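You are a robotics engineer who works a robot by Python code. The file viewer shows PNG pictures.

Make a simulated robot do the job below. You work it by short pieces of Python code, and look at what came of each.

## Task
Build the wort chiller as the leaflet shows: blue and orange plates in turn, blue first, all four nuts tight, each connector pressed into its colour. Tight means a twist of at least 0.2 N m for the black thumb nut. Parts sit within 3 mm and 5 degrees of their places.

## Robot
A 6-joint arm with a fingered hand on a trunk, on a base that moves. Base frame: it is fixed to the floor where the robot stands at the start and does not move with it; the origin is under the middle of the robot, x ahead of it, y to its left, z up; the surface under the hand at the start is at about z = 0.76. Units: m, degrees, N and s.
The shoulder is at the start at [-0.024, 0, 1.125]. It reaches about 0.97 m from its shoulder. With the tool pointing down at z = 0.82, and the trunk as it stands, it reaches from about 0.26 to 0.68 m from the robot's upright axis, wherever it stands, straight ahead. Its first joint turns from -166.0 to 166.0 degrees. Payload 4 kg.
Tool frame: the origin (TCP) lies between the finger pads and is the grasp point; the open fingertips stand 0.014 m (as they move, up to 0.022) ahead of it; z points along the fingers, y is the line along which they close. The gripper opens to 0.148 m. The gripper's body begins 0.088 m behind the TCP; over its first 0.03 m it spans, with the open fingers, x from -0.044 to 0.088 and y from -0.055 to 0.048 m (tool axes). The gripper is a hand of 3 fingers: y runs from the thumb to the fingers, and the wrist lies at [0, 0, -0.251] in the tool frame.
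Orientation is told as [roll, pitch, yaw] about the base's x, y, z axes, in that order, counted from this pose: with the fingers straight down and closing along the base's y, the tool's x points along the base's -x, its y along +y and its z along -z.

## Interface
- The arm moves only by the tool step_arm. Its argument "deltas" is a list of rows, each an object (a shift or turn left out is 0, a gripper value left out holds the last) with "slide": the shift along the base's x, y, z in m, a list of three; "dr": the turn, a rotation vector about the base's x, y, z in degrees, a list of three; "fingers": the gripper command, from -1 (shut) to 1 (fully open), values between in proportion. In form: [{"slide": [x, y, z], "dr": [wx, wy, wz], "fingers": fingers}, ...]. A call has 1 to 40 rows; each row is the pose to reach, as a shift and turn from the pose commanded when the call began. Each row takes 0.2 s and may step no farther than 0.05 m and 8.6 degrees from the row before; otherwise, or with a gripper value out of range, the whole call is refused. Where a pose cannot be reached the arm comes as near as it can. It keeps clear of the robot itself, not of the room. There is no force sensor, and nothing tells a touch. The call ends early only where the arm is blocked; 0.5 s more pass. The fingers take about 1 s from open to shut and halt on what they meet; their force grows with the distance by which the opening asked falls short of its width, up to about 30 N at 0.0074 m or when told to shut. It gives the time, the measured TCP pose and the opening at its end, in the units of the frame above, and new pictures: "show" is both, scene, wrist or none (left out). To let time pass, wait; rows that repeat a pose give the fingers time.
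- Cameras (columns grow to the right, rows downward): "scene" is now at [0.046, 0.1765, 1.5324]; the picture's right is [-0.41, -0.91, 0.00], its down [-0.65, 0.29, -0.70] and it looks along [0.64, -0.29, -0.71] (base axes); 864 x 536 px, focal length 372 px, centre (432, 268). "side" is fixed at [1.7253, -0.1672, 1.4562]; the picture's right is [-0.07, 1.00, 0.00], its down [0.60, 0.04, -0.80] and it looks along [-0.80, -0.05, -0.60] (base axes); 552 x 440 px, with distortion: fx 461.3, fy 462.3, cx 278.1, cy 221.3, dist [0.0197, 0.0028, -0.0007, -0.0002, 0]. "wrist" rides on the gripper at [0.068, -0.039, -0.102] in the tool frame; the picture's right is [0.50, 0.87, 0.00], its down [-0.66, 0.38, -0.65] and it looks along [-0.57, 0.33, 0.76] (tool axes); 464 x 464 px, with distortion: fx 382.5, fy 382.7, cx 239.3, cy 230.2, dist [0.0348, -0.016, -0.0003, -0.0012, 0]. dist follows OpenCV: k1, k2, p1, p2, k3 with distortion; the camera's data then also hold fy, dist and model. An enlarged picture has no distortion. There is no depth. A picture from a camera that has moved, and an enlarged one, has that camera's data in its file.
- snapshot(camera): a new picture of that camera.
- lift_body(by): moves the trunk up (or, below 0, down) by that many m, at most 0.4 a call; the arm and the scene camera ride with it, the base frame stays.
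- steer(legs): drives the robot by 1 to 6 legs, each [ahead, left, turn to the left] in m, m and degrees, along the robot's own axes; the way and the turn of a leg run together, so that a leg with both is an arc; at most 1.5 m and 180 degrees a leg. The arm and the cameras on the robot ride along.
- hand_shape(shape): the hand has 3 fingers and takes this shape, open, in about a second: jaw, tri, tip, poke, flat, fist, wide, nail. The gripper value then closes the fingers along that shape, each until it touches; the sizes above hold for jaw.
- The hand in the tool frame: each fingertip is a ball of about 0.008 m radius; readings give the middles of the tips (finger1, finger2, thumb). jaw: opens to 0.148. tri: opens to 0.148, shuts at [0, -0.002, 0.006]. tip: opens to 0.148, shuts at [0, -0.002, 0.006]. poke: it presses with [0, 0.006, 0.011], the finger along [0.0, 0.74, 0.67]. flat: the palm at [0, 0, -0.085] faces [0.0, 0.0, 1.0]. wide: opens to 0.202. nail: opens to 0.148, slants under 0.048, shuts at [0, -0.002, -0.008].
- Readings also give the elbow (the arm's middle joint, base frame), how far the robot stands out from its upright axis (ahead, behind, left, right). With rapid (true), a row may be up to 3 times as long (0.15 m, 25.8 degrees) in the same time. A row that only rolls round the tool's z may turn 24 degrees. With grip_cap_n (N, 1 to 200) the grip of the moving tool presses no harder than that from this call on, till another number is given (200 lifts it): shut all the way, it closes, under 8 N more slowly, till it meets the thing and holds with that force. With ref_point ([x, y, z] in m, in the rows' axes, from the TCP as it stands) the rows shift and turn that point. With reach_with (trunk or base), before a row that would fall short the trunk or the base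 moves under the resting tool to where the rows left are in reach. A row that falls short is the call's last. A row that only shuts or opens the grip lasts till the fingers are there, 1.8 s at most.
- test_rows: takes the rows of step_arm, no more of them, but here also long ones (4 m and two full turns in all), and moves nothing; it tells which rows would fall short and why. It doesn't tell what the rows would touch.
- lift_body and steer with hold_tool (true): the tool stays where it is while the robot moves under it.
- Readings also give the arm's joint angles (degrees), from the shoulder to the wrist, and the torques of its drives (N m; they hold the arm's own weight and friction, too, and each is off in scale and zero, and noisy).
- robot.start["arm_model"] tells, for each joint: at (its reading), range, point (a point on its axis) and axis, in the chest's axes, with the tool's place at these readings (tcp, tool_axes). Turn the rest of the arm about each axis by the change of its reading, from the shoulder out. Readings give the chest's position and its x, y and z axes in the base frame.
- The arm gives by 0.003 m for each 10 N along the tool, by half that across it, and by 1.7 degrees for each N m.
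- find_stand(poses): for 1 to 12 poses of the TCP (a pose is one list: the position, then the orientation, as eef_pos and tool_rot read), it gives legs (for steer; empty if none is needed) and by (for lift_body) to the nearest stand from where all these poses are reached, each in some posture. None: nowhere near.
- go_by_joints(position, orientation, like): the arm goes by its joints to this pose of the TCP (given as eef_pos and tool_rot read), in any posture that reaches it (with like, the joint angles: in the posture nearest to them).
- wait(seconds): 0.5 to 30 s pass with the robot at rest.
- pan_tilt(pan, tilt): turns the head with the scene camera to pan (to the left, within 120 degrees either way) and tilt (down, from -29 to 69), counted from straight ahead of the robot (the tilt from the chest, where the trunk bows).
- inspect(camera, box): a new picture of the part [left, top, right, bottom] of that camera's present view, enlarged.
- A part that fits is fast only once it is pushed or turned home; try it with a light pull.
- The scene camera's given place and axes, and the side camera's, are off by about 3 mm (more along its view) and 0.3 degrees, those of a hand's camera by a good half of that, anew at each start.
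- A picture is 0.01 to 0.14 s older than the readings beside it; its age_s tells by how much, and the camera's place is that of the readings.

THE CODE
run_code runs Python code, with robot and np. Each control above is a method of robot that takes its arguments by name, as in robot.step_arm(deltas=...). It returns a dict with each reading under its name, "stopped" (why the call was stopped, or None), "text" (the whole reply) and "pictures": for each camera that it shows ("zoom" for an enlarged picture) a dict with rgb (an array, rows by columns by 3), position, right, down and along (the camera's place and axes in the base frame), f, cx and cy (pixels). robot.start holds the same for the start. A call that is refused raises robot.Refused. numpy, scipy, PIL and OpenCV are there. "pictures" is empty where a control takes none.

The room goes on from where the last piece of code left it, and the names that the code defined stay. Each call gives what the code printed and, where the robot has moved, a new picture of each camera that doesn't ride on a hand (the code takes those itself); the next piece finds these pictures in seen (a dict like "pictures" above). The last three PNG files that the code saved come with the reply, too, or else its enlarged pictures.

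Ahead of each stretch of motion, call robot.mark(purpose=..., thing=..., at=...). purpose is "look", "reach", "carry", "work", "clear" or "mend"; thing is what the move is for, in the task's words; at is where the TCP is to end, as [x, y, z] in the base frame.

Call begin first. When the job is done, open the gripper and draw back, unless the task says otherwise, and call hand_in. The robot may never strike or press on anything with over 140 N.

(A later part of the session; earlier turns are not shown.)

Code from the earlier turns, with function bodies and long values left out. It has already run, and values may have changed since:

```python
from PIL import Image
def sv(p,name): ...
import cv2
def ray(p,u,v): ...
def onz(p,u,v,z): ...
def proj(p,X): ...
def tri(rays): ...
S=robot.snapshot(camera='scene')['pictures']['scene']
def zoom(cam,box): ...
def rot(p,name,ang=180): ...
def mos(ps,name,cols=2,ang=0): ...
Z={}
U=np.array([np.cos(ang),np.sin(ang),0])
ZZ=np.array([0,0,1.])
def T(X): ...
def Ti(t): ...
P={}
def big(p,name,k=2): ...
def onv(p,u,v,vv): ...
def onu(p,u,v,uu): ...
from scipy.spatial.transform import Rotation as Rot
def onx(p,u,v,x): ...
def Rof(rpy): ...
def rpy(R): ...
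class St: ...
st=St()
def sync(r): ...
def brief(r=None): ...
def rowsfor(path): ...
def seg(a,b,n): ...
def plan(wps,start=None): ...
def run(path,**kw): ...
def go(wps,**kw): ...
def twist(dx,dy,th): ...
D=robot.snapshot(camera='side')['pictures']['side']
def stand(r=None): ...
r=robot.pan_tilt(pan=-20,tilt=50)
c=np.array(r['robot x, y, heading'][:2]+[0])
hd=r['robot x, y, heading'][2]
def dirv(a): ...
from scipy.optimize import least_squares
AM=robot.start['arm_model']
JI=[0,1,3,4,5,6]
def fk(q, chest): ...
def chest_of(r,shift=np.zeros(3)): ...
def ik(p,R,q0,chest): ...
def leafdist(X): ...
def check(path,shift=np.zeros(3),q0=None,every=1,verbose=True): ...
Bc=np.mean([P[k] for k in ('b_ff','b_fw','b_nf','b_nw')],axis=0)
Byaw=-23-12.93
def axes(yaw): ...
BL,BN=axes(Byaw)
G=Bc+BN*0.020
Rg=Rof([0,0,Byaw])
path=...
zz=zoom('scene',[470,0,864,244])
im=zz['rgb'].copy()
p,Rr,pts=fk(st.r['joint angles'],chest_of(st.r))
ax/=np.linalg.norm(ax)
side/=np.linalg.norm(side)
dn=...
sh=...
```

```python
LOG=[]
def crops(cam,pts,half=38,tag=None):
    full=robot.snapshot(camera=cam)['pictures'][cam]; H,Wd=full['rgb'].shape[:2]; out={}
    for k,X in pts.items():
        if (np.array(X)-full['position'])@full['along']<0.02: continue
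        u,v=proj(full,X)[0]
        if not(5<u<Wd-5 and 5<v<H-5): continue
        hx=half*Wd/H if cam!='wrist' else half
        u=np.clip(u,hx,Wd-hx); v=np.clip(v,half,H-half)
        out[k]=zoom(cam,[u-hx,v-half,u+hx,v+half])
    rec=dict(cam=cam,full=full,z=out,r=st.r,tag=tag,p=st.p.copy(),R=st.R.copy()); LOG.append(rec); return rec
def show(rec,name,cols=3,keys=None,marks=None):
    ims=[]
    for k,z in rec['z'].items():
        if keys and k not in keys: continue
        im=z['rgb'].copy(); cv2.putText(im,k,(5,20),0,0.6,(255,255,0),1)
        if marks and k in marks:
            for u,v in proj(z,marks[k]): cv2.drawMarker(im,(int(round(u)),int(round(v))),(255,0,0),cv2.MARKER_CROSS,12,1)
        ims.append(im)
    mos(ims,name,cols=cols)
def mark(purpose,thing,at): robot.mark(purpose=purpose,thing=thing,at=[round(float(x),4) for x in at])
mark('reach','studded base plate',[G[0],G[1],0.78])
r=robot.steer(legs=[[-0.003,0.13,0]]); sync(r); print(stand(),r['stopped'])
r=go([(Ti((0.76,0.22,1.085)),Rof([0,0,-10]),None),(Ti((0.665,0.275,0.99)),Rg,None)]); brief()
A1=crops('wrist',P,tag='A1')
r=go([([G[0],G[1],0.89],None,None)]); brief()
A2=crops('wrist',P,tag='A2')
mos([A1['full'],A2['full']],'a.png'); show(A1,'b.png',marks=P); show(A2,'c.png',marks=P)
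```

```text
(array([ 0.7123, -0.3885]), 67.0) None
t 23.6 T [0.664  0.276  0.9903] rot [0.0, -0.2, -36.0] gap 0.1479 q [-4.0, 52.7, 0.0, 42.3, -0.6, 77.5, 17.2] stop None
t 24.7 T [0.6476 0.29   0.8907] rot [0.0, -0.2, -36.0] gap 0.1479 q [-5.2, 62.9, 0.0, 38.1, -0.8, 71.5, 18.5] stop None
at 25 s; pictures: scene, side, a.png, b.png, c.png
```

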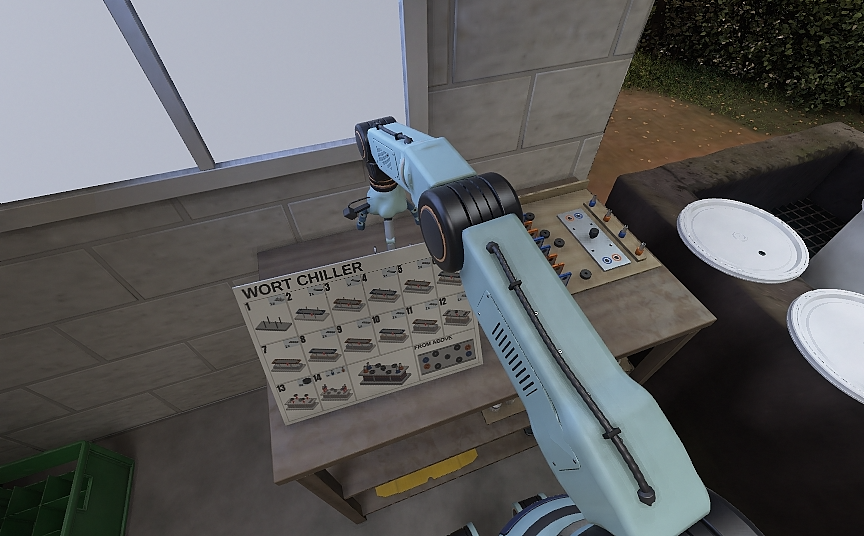

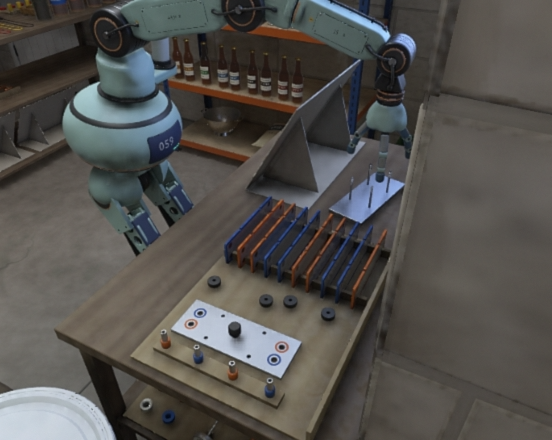

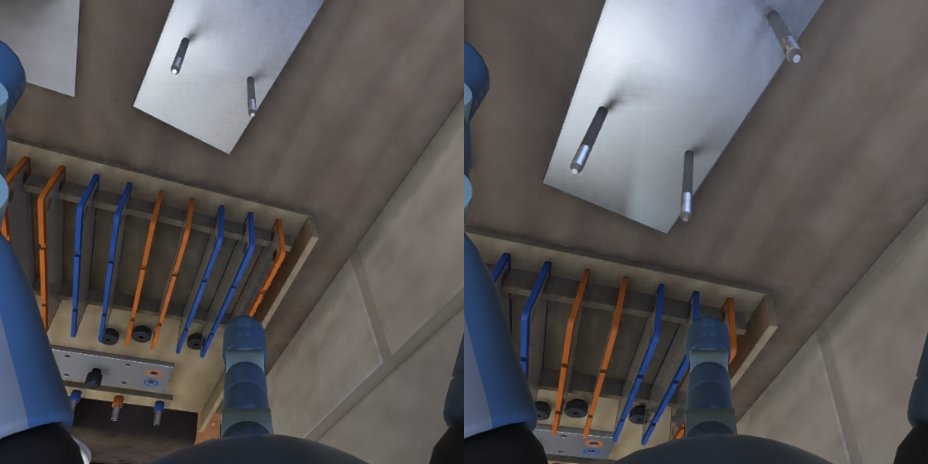

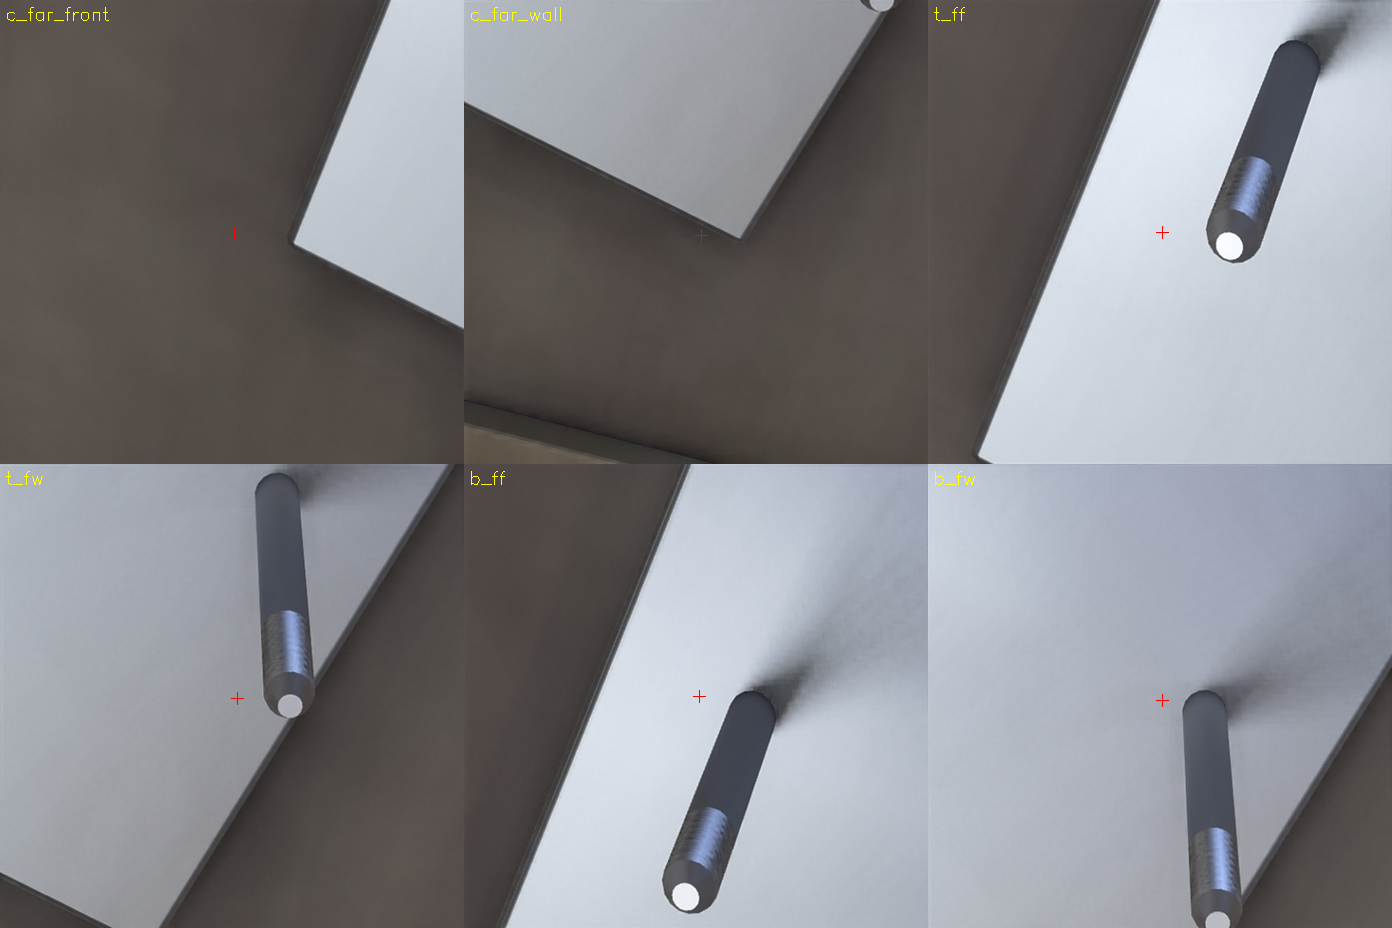

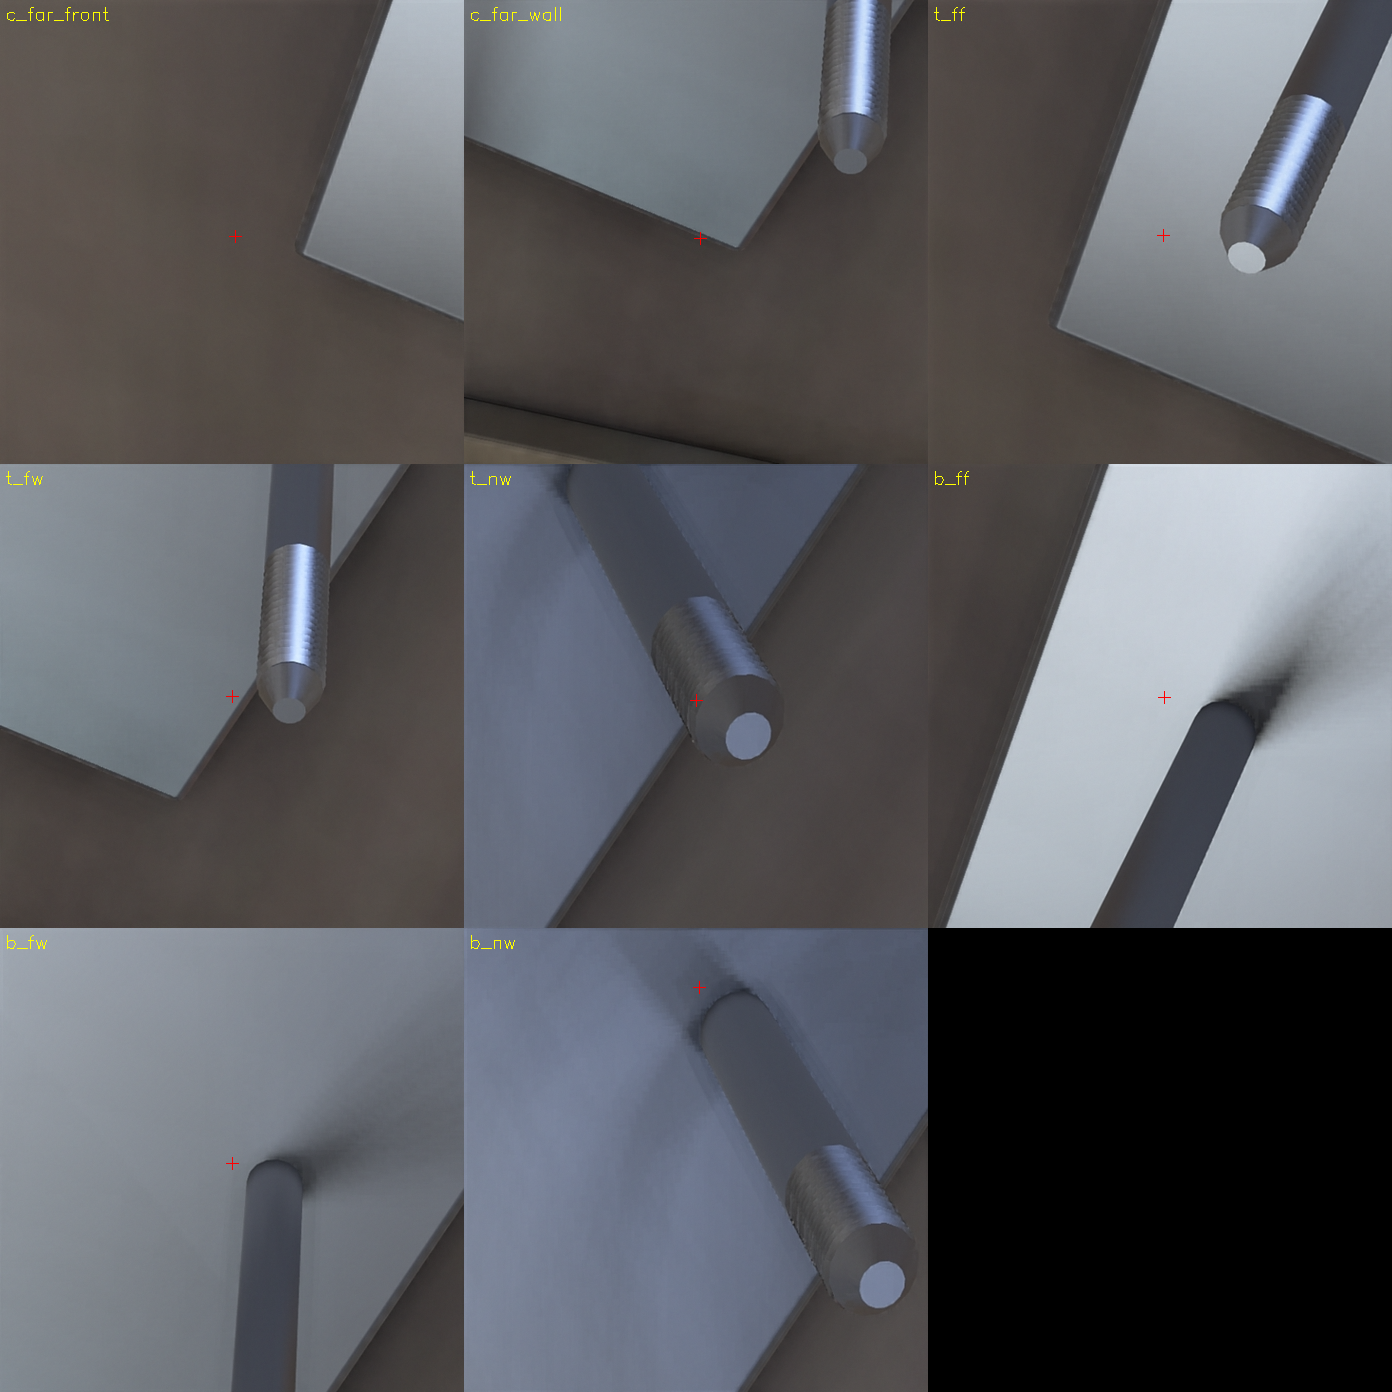

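```python
def mray(rec,k,u,v):
    z=rec['z'][k]; H,Wd=z['rgb'].shape[:2]; return ray(z,u%Wd,v%H)
o1={'c_far_front':(294,242),'c_far_wall':(740,238),'t_ff':(1229.5,246),'t_fw':(290,706),'b_ff':(753,712),'b_fw':(1204.5,710)}
o2={'c_far_front':(304,253),'c_far_wall':(737,247),'t_ff':(1246.5,257.5),'t_fw':(289,711),'b_ff':(1226,726),'b_fw':(274.5,1181),'t_nw':(748,736)}
Q={}
for k in o1:
    X,e=tri([mray(A1,k,*o1[k]),mray(A2,k,*o2[k])]); Q[k]=X; print(k,T(X),T(X-P[k]),np.round(e,5))
o,d=mray(A2,'t_nw',*o2['t_nw']); Q['t_nw']=o+d*(Q['t_fw'][2]-o[2])/d[2]
for a,b in [('c_far_front','c_far_wall'),('t_ff','t_fw'),('t_fw','t_nw')]:
    dd=T(Q[a]-Q[b]); print(a,b,np.linalg.norm(dd),np.degrees(np.arctan2(dd[1],dd[0])))
print(A2['full']['position'],st.r['eef_pos'],st.r['fingertips'])
tips={f'f{i}':np.array(st.r['eef_pos'])+Rof(st.r['tool_rot'])@np.array(t) for i,t in enumerate(st.r['fingertips'])}
F=crops('wrist',tips,half=50); show(F,'a.png',marks=tips)
F2=crops('side',tips,half=30); show(F2,'b.png',marks=tips)
```

```text
c_far_front [0.7399 0.2073 0.7814] [-0.0036  0.0087  0.0048] [0.0001 0.0001]
c_far_wall [0.7602 0.2955 0.7808] [-0.0039  0.0046  0.0048] [0.0005 0.0005]
t_ff [0.6785 0.2386 0.8461] [-0.0017  0.0068  0.0028] [0.0002 0.0002]
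t_fw [0.6912 0.2934 0.8455] [-0.0019  0.0049  0.0026] [0.0005 0.0005]
b_ff [0.6777 0.2387 0.7833] [-0.0022  0.007   0.0068] [0.0001 0.0001]
b_fw [0.6905 0.293  0.7823] [-0.0023  0.0045  0.0057] [0.0005 0.0005]
c_far_front c_far_wall 0.09045468720070154 -102.96373791312695
t_ff t_fw 0.056204406912930806 -103.03803953215994
t_fw t_nw 0.08675496130506717 -12.21910233082122
[0.6318 0.0213 0.9921] [0.7094, 0.0139, 0.8907] [[0.0714, 0.0414, 0.0056], [-0.0704, 0.041, 0.0064], [0.0003, -0.0813, 0.0062]]
at 25 s; pictures: a.png, b.png
```

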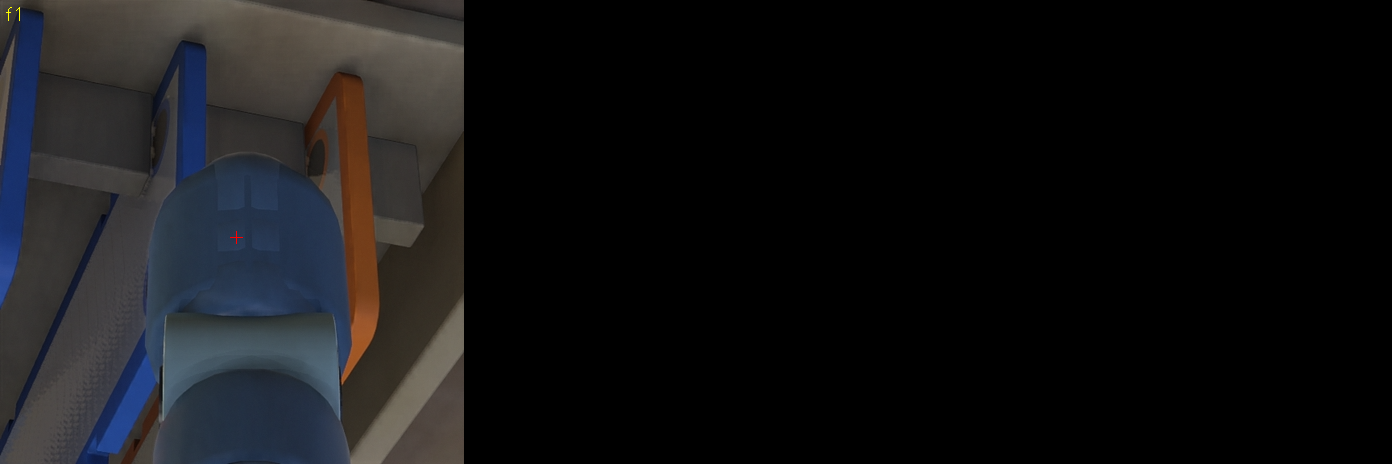

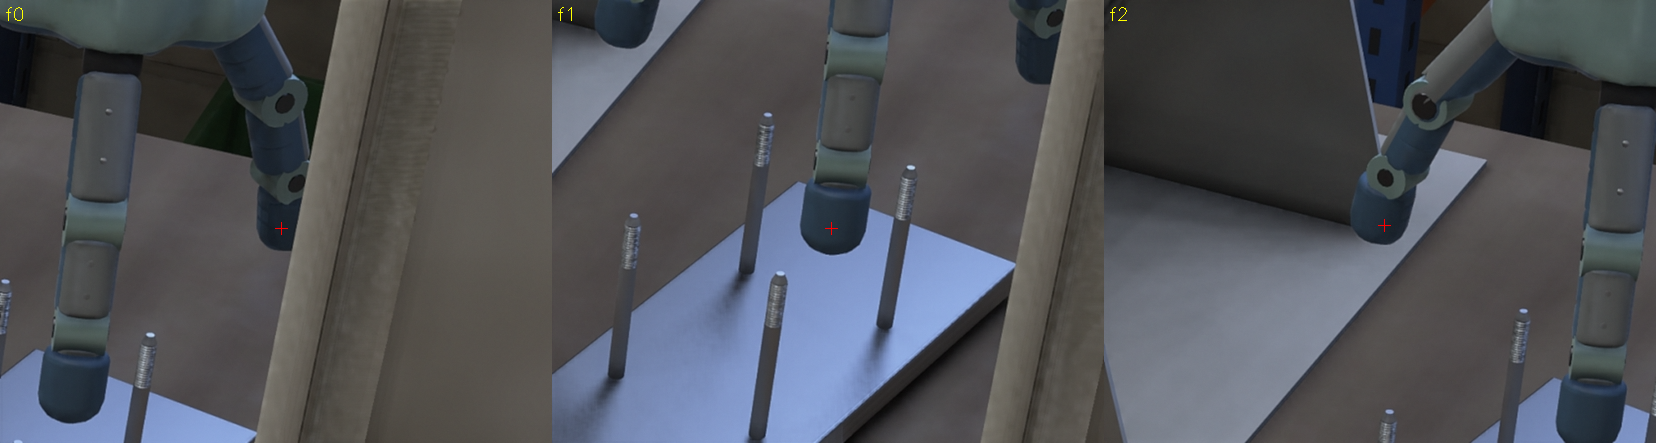

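```python
def camR(p): return np.array([p['right'],p['down'],p['along']],float).T
class BA:
    def __init__(s): s.obs=[]; s.par={}; s.pri={}; s.views={}
    def p(s,name,val,sig): 
        if name not in s.par: s.par[name]=np.array(val,float).reshape(-1); s.pri[name]=(np.array(val,float).reshape(-1),np.broadcast_to(np.array(sig,float),np.array(val,float).reshape(-1).shape).copy())
    def add(s,cam,view,full,z,uv,fn,sig=1.5,name=''):
        s.obs.append((cam,view,full,z,np.array(uv,float),fn,sig,name))
        if view is not None: s.p('v_'+view,np.zeros(6),[.0004]*3+[np.radians(.07)]*3)
    def corr(s,par,cam,view,full,z):
        Rc=camR(full); c=par['c_'+cam].copy()
        if view is not None and 'v_'+view in par: c=c+par['v_'+view]
        dR=Rc@Rot.from_rotvec(c[3:]).as_matrix()@Rc.T
        q=dict(z); q['position']=np.array(z['position'])+Rc@c[:3]
        for a in ('right','down','along'): q[a]=dR@np.array(z[a])
        return q
    def res(s,par):
        out=[]
        for cam,view,full,z,uv,fn,sig,name in s.obs:
            q=s.corr(par,cam,view,full,z); Y=camR(q).T@(fn(par)-q['position'])
            out.append((np.array([Y[0]/Y[2]*q['f']+q['cx'],Y[1]/Y[2]*q['f']+q['cy']])-uv)/sig)
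        return out
    def solve(s,verbose=True):
        names=list(s.par); idx=np.cumsum([0]+[len(s.par[n]) for n in names])
        sc=np.concatenate([np.minimum(s.pri[n][1],0.003) for n in names])
        def unpack(x): x=x*sc; return {n:x[idx[i]:idx[i+1]] for i,n in enumerate(names)}
        def f(x):
            par=unpack(x); return np.concatenate(s.res(par)+[(par[n]-s.pri[n][0])/s.pri[n][1] for n in names])
        o=least_squares(f,np.concatenate([s.par[n] for n in names])/sc,method='lm')
        s.par=unpack(o.x); s.sd=unpack(np.sqrt(np.diag(np.linalg.inv(o.jac.T@o.jac))))
        if verbose:
            print('cost',o.cost*2,'n',len(s.obs)*2)
            for ob,rr in zip(s.obs,s.res(s.par)):
                if np.linalg.norm(rr)>2.5: print('  big',ob[0],ob[1],ob[7],rr)
    def rep(s,*names):
        for n in names: print(n,s.par[n],'+-',s.sd[n])
ba=BA()
ba.p('c_scene',np.zeros(6),[.003,.003,.005]+[np.radians(.3)]*3); ba.p('c_side',np.zeros(6),[.003,.003,.005]+[np.radians(.3)]*3); ba.p('c_wrist',np.zeros(6),[.0017,.0017,.003]+[np.radians(.17)]*3)
ba.p('dims',[0.0895,0.058,0.067,0.228,0.0945,0.0115],0.01)
ba.p('ztop',[0.7765],0.02)
ba.p('B0',[Bc[0],Bc[1],np.radians(Byaw)],[.05,.05,.2])
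def basept(pose,key):
    def fn(par):
        d=par['dims']; b=par[pose]; L=np.array([np.cos(b[2]),np.sin(b[2]),0]); N=np.array([-L[1],L[0],0]); c=np.array([b[0],b[1],par['ztop'][0]])
        w=key.split('_')
        if w[0] in 'cd':
            return c+L*d[3]/2*(1 if w[1]=='far' else -1)+N*d[4]/2*(1 if w[2]=='wall' else -1)-ZZ*(d[5] if w[0]=='d' else 0)
        return c+L*d[0]/2*(1 if w[1][0]=='f' else -1)+N*d[1]/2*(1 if w[1][1]=='w' else -1)+ZZ*(d[2] if w[0]=='t' else 0)
    return fn
ptsB={'c_far_front':((604,101),(107,643)),'c_far_wall':((416,76),(494,816)),'c_near_front':((483,481),(659,214)),'c_near_wall':((265,445),(1018,349)),
't_ff':((525.5,95),(387,269)),'t_fw':((399.5,78),(629,365)),'t_nf':((472.5,243),(608,104)),'t_nw':((338,223),(844,190)),
'b_ff':((532.5,199),(357,531)),'b_fw':((411.5,181),(591,629)),'b_nf':((482.5,346),(573,359)),'b_nw':((354,326.5),(801,448))}
for k,(a,b) in ptsB.items():
    ba.add('scene','S0',S,Z['s_base'],a,basept('B0',k),name=k); ba.add('side',None,D,Z['d_base'],np.array(b)/2,basept('B0',k),name=k)
for k,a in {'d_near_front':(486,496),'d_near_wall':(267,461)}.items(): ba.add('scene','S0',S,Z['s_base'],a,basept('B0',k),name=k)
for k,a in {'d_far_front':(104,688),'d_far_wall':(487,859)}.items(): ba.add('side',None,D,Z['d_base'],np.array(a)/2,basept('B0',k),name=k)
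def addm(rec,view,k,uv,fn,sig=2,zk=None):
    z=rec['z'][zk or k]; H,Wd=z['rgb'].shape[:2]; ba.add(rec['cam'],view,rec['full'],z,(uv[0]%Wd,uv[1]%H),fn,sig,name=k)
for k in o1: addm(A1,'A1',k,o1[k],basept('B0',k),3 if k[0]!='t' else 1.5)
for k in o2: addm(A2,'A2',k,o2[k],basept('B0',k),4 if k[0]!='t' else 1.5)
const=lambda X:(lambda par,X=np.array(X):X)
addm(F2,None,'f1',(834,225),const(tips['f1']),3); addm(F2,None,'f2',(1383,219),const(tips['f2']),3)
addm(F,'A2','f1',(247,245),const(tips['f1']),8)
ba.solve(); ba.rep('dims','ztop','B0','c_scene','c_side','c_wrist'); print(T([*ba.par['B0'][:2],0]),np.degrees(ba.par['B0'][2]))
```

```text
cost 25.77179540473346 n 88
dims [0.0897 0.0578 0.0667 0.2275 0.0938 0.0112] +- [0.0004 0.0002 0.0004 0.0008 0.0004 0.0006]
ztop [0.7749] +- [0.0008]
B0 [ 0.6988  0.0006 -0.6216] +- [0.0009 0.0006 0.0023]
c_scene [-0.0023  0.002   0.0038 -0.0001 -0.0047  0.0009] +- [0.0023 0.0023 0.0034 0.0025 0.0025 0.0029]
c_side [ 0.0004  0.0002  0.0032 -0.001  -0.0001 -0.0002] +- [0.0023 0.0023 0.0039 0.0021 0.002  0.0026]
c_wrist [-0.0014 -0.0007 -0.0022 -0.0008 -0.0013 -0.0006] +- [0.0007 0.0009 0.0011 0.002  0.002  0.0021]
[0.643  0.2736 0.    ] -35.61705331760116
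at 25 s; pictures: none, as the robot has not moved
```

```python
b=ba.par['B0']; Byaw=np.degrees(b[2]); BL,BN=axes(Byaw); Bc=np.array([b[0],b[1],ba.par['ztop'][0]])
G=Bc+BN*0.0203; Rg=Rof([0,0,Byaw])
r=go([([G[0],G[1],0.86],Rg,None,0.03),([G[0],G[1],0.80],None,None,0.03),([G[0],G[1],0.7800],None,None,0.01)]); brief()
def tipsW(r=None):
    r=r or st.r; return {f'f{i}':np.array(r['eef_pos'])+Rof(r['tool_rot'])@np.array(t) for i,t in enumerate(r['fingertips'])}
big(zoom('side',[320,140,415,225]),'a.png'); big(robot.snapshot(camera='wrist')['pictures']['wrist'],'b.png'); print(r['joint torques'])
```

```text
t 26.3 T [0.6484 0.2931 0.7803] rot [-0.2, -0.1, -35.5] gap 0.1479 q [-5.0, 75.8, 0.0, 29.7, -0.8, 67.1, 17.9] stop None
[-0.62, -29.09, 0.26, -6.66, 0.02, -0.08, 0.11]
at 26 s; pictures: scene, side, a.png, b.png
```

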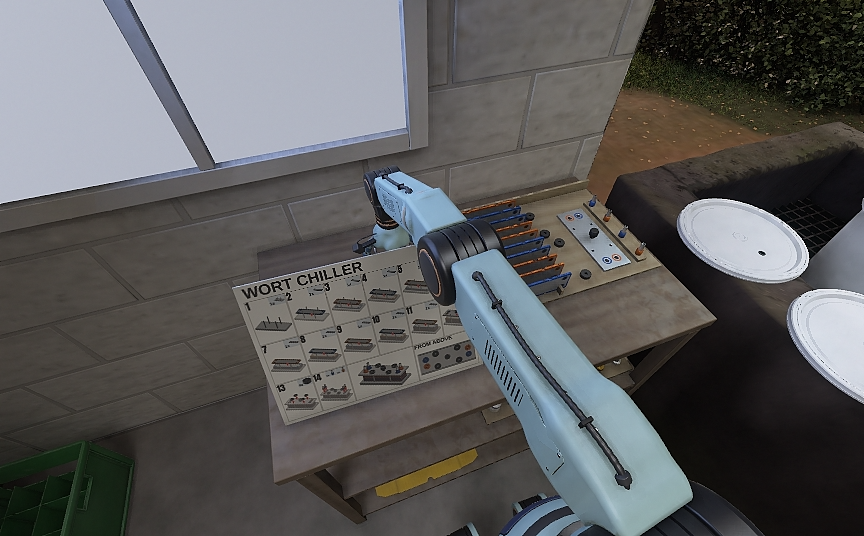

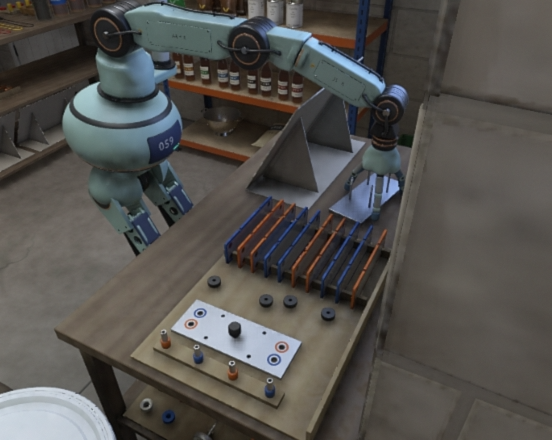

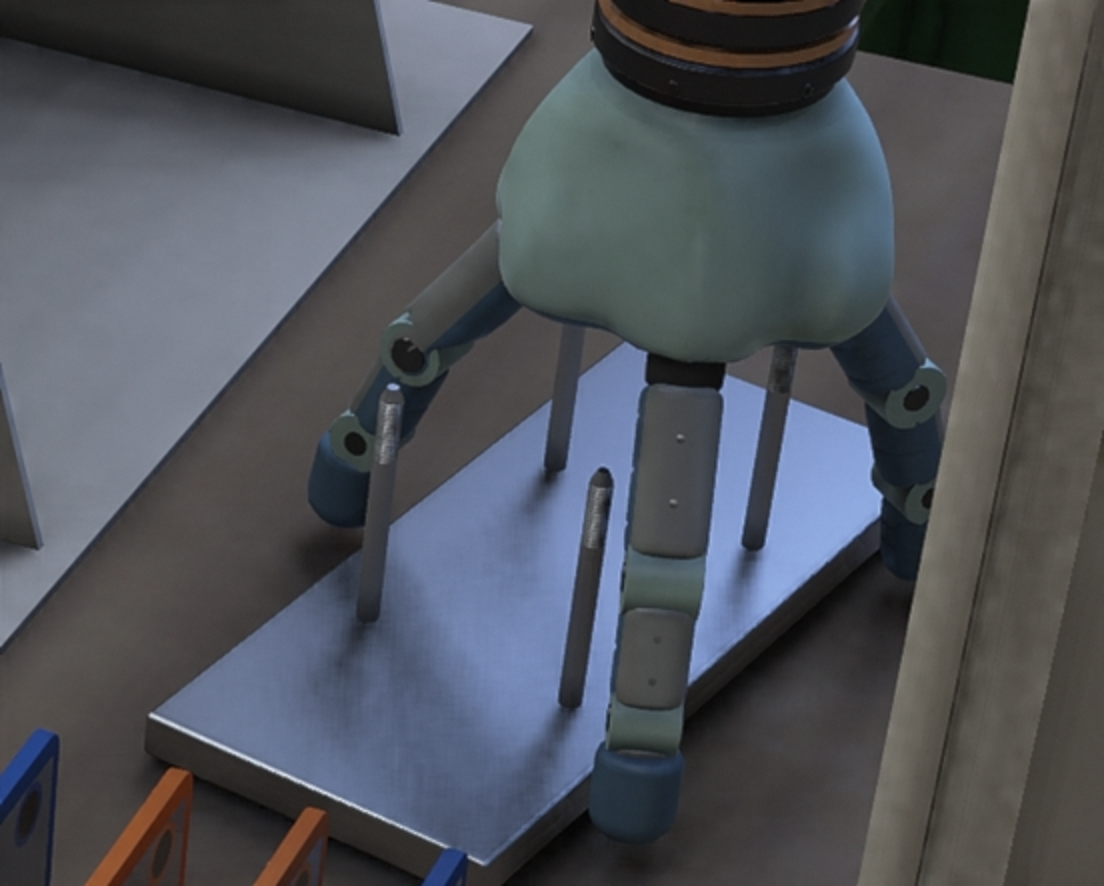

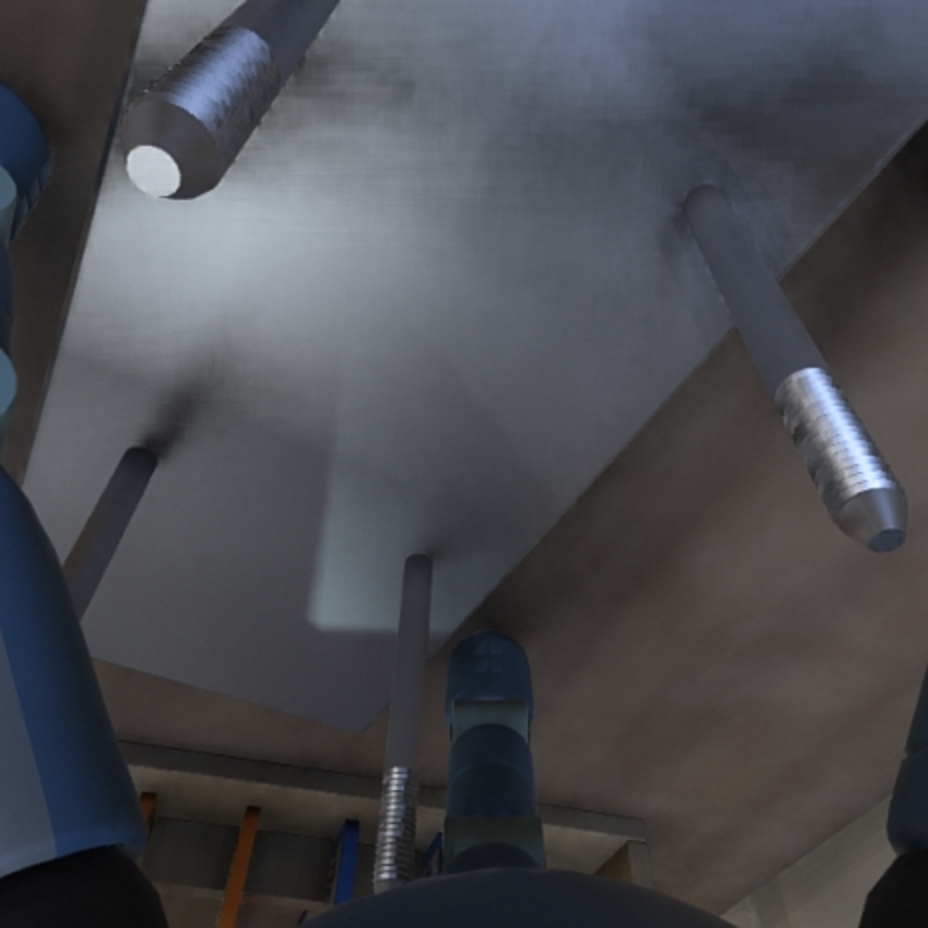

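```python
keys=['t_ff','t_fw','t_nf','t_nw','b_ff','b_fw','b_nf','b_nw','c_far_front','c_far_wall','c_near_front','c_near_wall']
def Bpts(pose): return {k:basept(pose,k)(ba.par) for k in keys}
A3=crops('wrist',Bpts('B0'),tag='A3')
r=go([(None,None,0.5,1)]); brief(); print(r['fingertips'],r['joint torques'])
mark('carry','studded base plate',Ti((1.0,-0.015,0.78)))
r=go([(st.p+[0,0,0.016],None,None,0.008)]); brief(); print(r['fingertips'],r['joint torques'])
big(zoom('side',[320,140,415,225]),'a.png'); big(robot.snapshot(camera='wrist')['pictures']['wrist'],'b.png'); show(A3,'c.png',marks=Bpts('B0'))
```

```text
t 27.6 T [0.6478 0.295  0.7799] rot [-0.1, -0.1, -35.5] gap 0.0918 q [-5.0, 75.9, 0.0, 29.5, -0.8, 67.1, 17.9] stop None
[[0.0364, 0.0319, 0.0077], [-0.0359, 0.032, 0.0069], [0.0002, -0.0739, 0.0047]] [-0.85, -28.37, 0.6, -5.98, 0.13, 0.94, 0.1]
t 28.5 T [0.647  0.2922 0.7974] rot [-0.1, -0.1, -35.5] gap 0.109 q [-5.1, 73.1, 0.0, 32.5, -0.8, 66.9, 17.9] stop None
[[0.0533, 0.0313, 0.0063], [-0.0539, 0.0315, 0.0059], [0.0007, -0.0639, 0.0058]] [0.03, -27.74, 0.67, -7.22, 0.0, 0.05, 0.01]
at 29 s; pictures: scene, side, a.png, b.png, c.png
```

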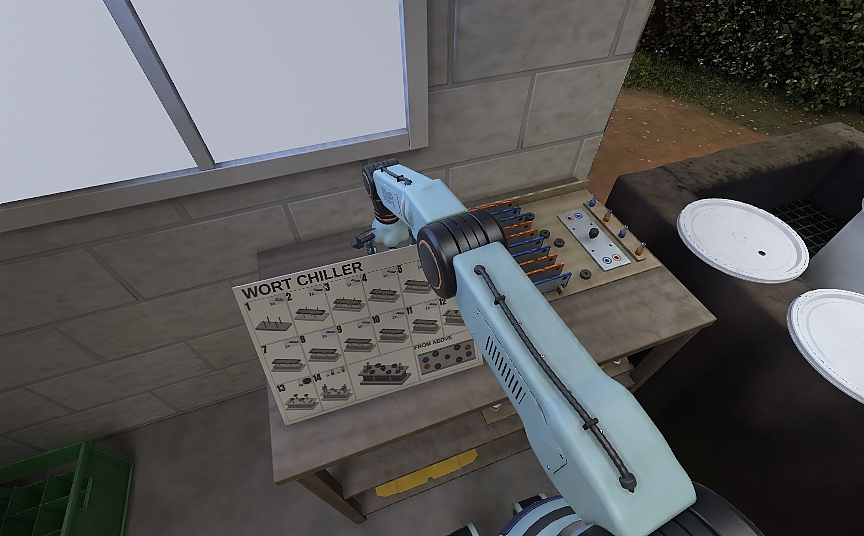

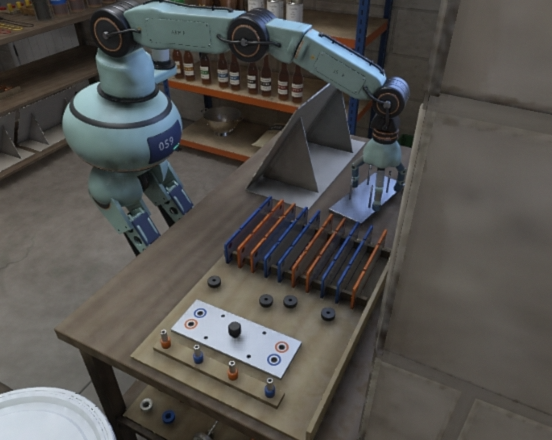

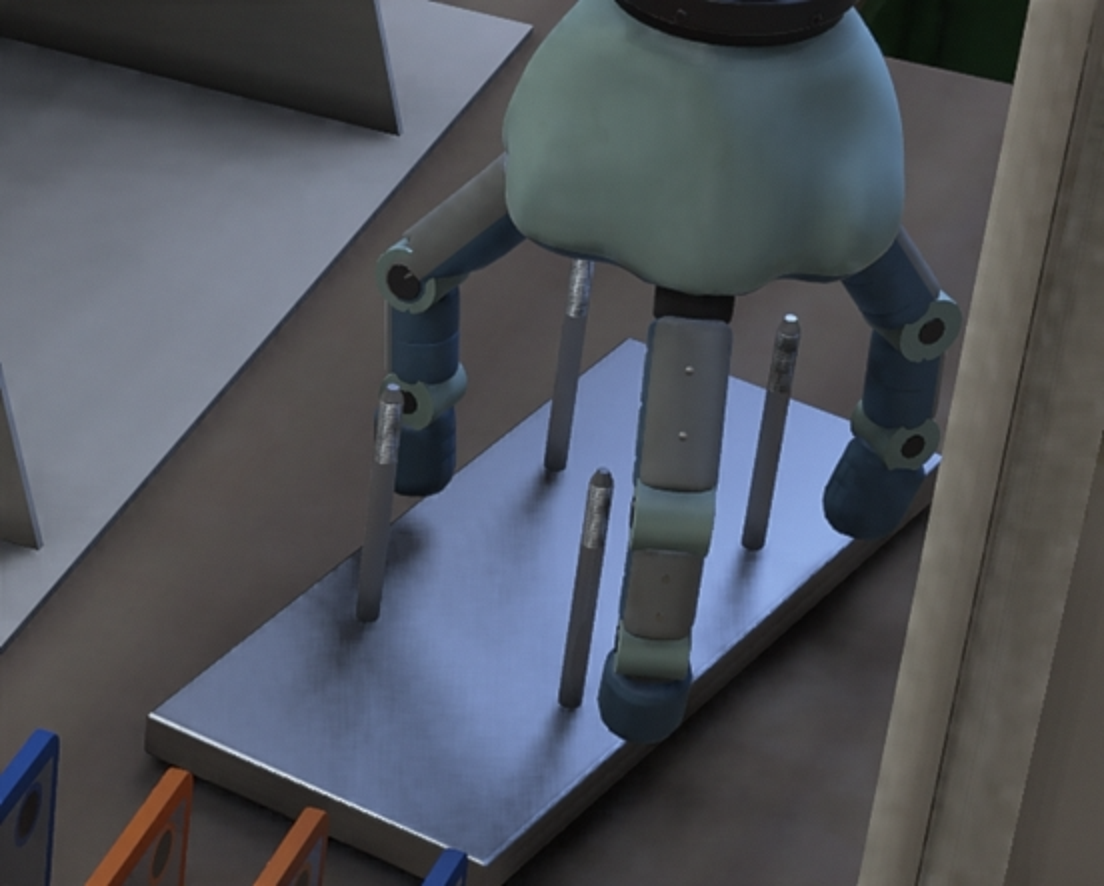

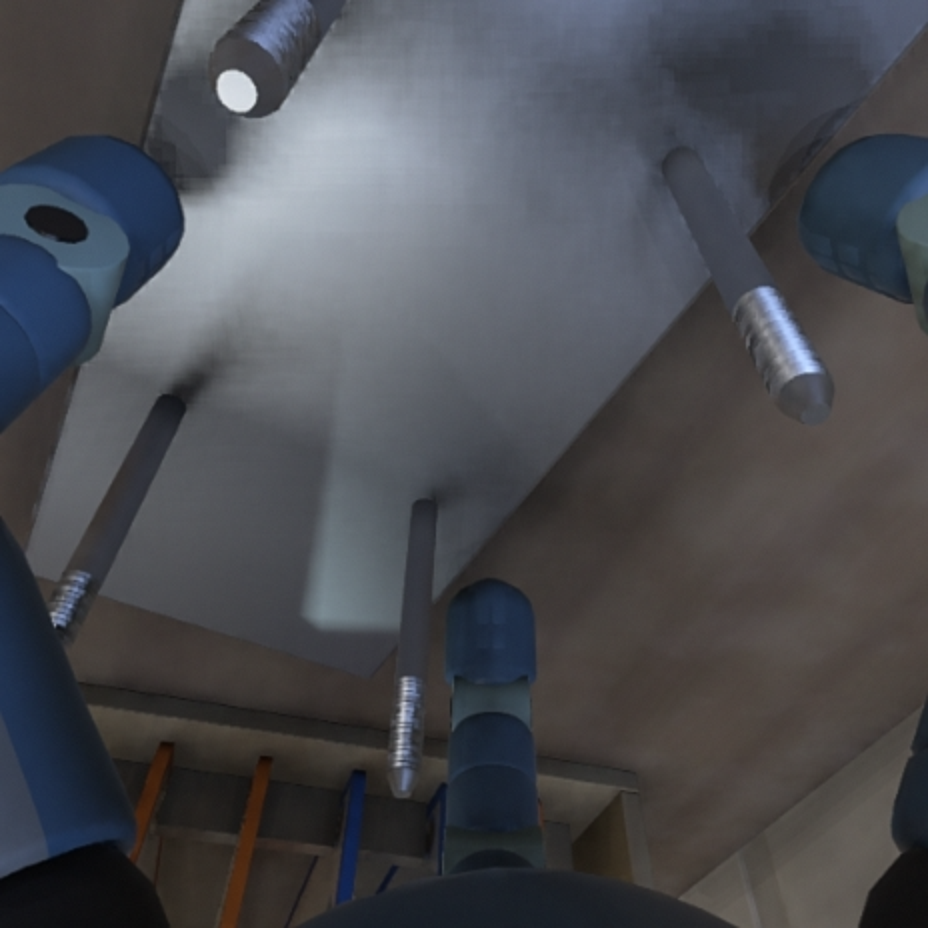

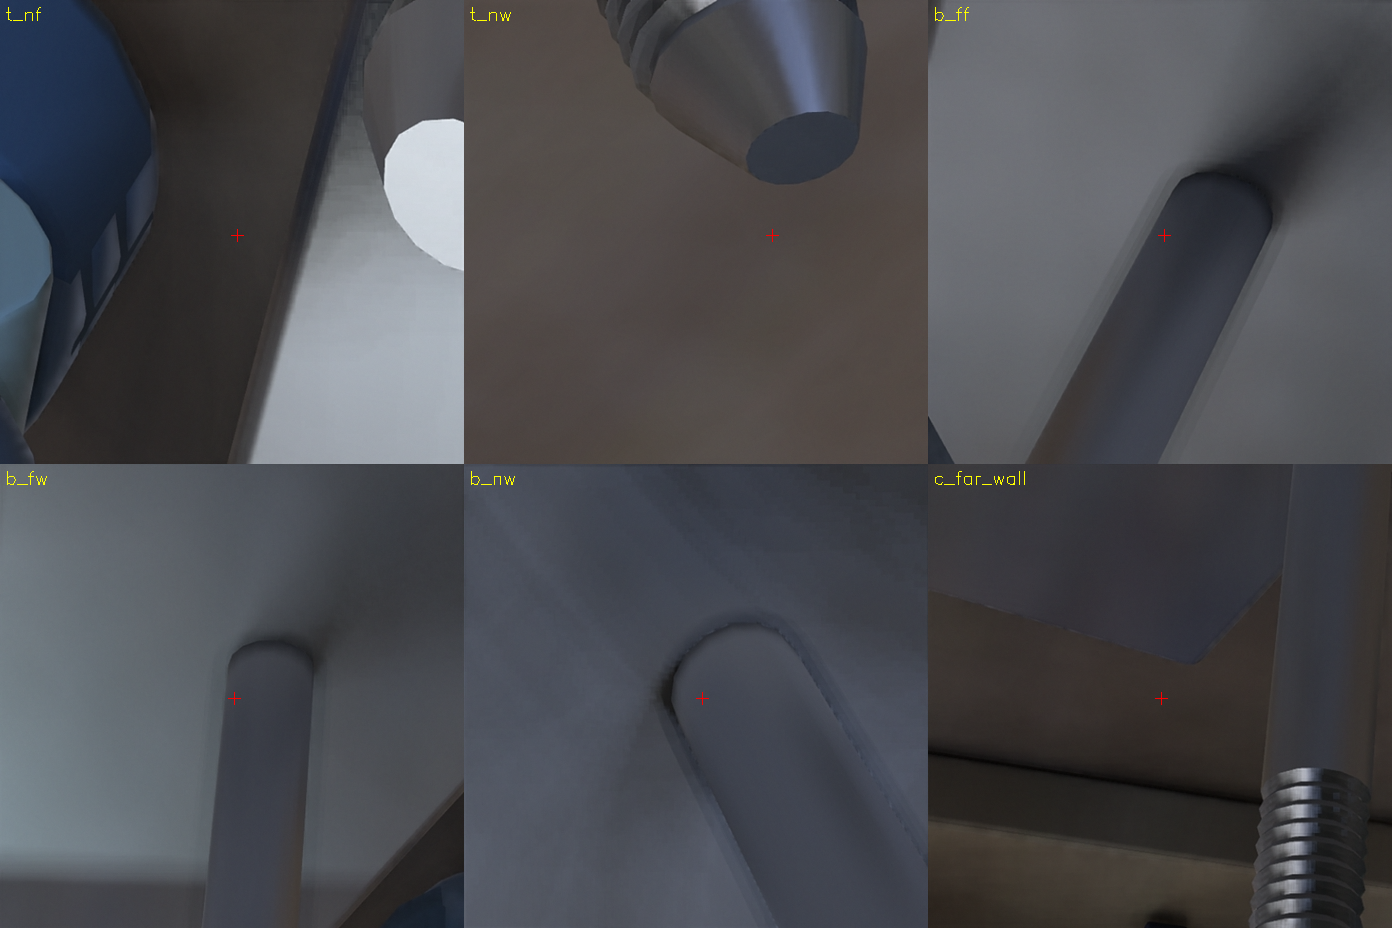

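```python
n=zoom('side',[320,155,412,228]); o=Z['d_base']
g=lambda p:cv2.cvtColor(p['rgb'],cv2.COLOR_RGB2GRAY).astype(np.float32)
def shift(a,b,box):
    x0,y0,x1,y1=box; M=np.eye(2,3,dtype=np.float32)
    cc,M=cv2.findTransformECC(a[y0:y1,x0:x1],b[y0:y1,x0:x1],M,cv2.MOTION_TRANSLATION,(3,100,1e-6),None,3); return M[:,2],cc
for box in ([40,305,100,345],[225,385,275,420],[165,245,195,280],[280,295,310,330],[20,360,90,430]): print(box,shift(g(o),g(n),box))
addm(A3,'A3','t_nw',(803,147.5),basept('B0','t_nw'),3)
addm(A3,'A3','t_nf',(454,195),basept('B0','t_nf'),6)
addm(A3,'A3','b_ff',(1226,203),basept('B0','b_ff'),6)
addm(A3,'A3','b_fw',(270,667),basept('B0','b_fw'),6)
addm(A3,'A3','b_nw',(737,683),basept('B0','b_nw'),8)
addm(A3,'A3','c_far_wall',(1196,663),basept('B0','c_far_wall'),4)
ba.solve(); ba.rep('dims','ztop','B0','c_scene','c_side','c_wrist','v_A1','v_A2','v_A3'); print(T([*ba.par['B0'][:2],0]),np.degrees(ba.par['B0'][2]))
```

```text
[40, 305, 100, 345] (array([-0.0975,  0.015 ], dtype=float32), 0.9969601095956284)
[225, 385, 275, 420] (array([-0.2739,  0.5465], dtype=float32), 0.9809321127574482)
[165, 245, 195, 280] (array([-0.3773, -0.0713], dtype=float32), 0.7697712489565658)
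[280, 295, 310, 330] (array([ 0.1149, -0.5905], dtype=float32), 0.9945051404484311)
[20, 360, 90, 430] (array([ 0.1069, -0.1986], dtype=float32), 0.9902604523620157)
cost 40.606172741262974 n 100
dims [0.0903 0.0582 0.0673 0.2285 0.0943 0.0112] +- [0.0003 0.0002 0.0003 0.0007 0.0004 0.0005]
ztop [0.7738] +- [0.0007]
B0 [ 0.698   0.0008 -0.6218] +- [0.0009 0.0006 0.0022]
c_scene [-0.002   0.0023 -0.0007 -0.0007 -0.0044  0.0008] +- [0.0023 0.0023 0.0031 0.0025 0.0025 0.0029]
c_side [-0.0002  0.0004 -0.001  -0.0013 -0.0003 -0.    ] +- [0.0023 0.0023 0.0036 0.0021 0.002  0.0025]
c_wrist [-0.0018 -0.0001 -0.0037  0.0012 -0.0001  0.0003] +- [0.0006 0.0009 0.0009 0.0016 0.0018 0.0019]
v_A1 [-0.0004  0.0002 -0.     -0.0007 -0.0008 -0.0005] +- [0.0003 0.0003 0.0004 0.001  0.001  0.0011]
v_A2 [ 0.0006 -0.001  -0.      0.0017  0.0012  0.0003] +- [0.0003 0.0003 0.0003 0.0011 0.001  0.0011]
v_A3 [-0.0003  0.0008 -0.     -0.0007 -0.0004  0.0002] +- [0.0003 0.0003 0.0003 0.0011 0.0011 0.0011]
[0.6422 0.2734 0.    ] -35.62724535701254
at 29 s; pictures: 164_zoom.png
```

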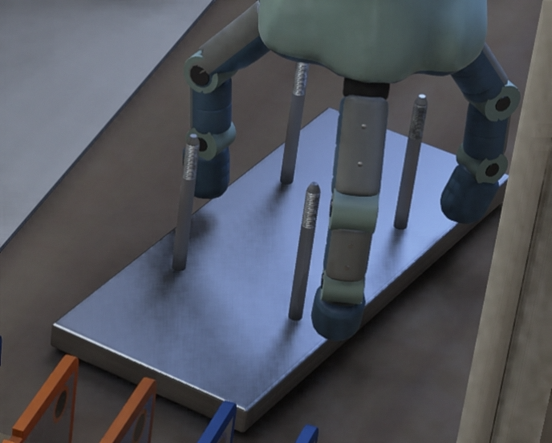

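```python
b=ba.par['B0']; Byaw=np.degrees(b[2]); BL,BN=axes(Byaw); Bc=np.array([b[0],b[1],ba.par['ztop'][0]])
G=Bc+BN*0.0203
mark('mend','studded base plate',[G[0],G[1],0.7765])
r=go([(None,None,1.0,1),([G[0],G[1],0.7765],None,None,0.008)]); brief(); print(r['fingertips'],r['joint torques'])
r=go([(None,None,0.5,1)]); brief(); print(r['fingertips'],r['joint torques'])
r=go([(st.p+[0,0,0.004],None,None,2)]); brief(); print(r['fingertips'],r['joint torques'])
n=zoom('side',[320,155,412,228]); big(n,'a.png')
for box in ([40,305,100,345],[225,385,275,420]): print(box,shift(g(o),g(n),box))
```

```text
t 30.4 T [0.6478 0.2939 0.7768] rot [-0.1, -0.1, -35.5] gap 0.1479 q [-5.1, 76.0, 0.0, 29.7, -0.8, 66.9, 18.0] stop None
[[0.0711, 0.0409, 0.0062], [-0.0711, 0.0411, 0.006], [-0.0001, -0.0817, 0.0059]] [0.04, -28.3, 0.23, -6.73, 0.0, 0.08, 0.06]
t 31.7 T [0.6475 0.2942 0.777 ] rot [0.0, 0.0, -35.5] gap 0.0926 q [-5.1, 76.1, 0.0, 29.4, -0.8, 66.9, 18.0] stop None
[[0.0369, 0.0327, 0.0081], [-0.0374, 0.0313, 0.0085], [0.0, -0.0734, 0.0044]] [-0.89, -27.48, 0.52, -5.24, 0.13, 1.11, 0.08]
t 32.6 T [0.6456 0.2935 0.7791] rot [0.1, -0.1, -35.5] gap 0.1177 q [-5.1, 75.6, 0.0, 30.2, -0.9, 66.6, 18.0] stop None
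[[0.0552, 0.0345, 0.0071], [-0.0553, 0.0347, 0.0072], [0.0, -0.0734, 0.0044]] [0.27, -32.14, 0.56, -8.07, 0.0, -0.41, 0.05]
[40, 305, 100, 345] (array([-0.0219,  0.0372], dtype=float32), 0.9974121348433992)
[225, 385, 275, 420] (array([-0.2545,  0.7111], dtype=float32), 0.966291220204945)
at 33 s; pictures: scene, side, a.png
```

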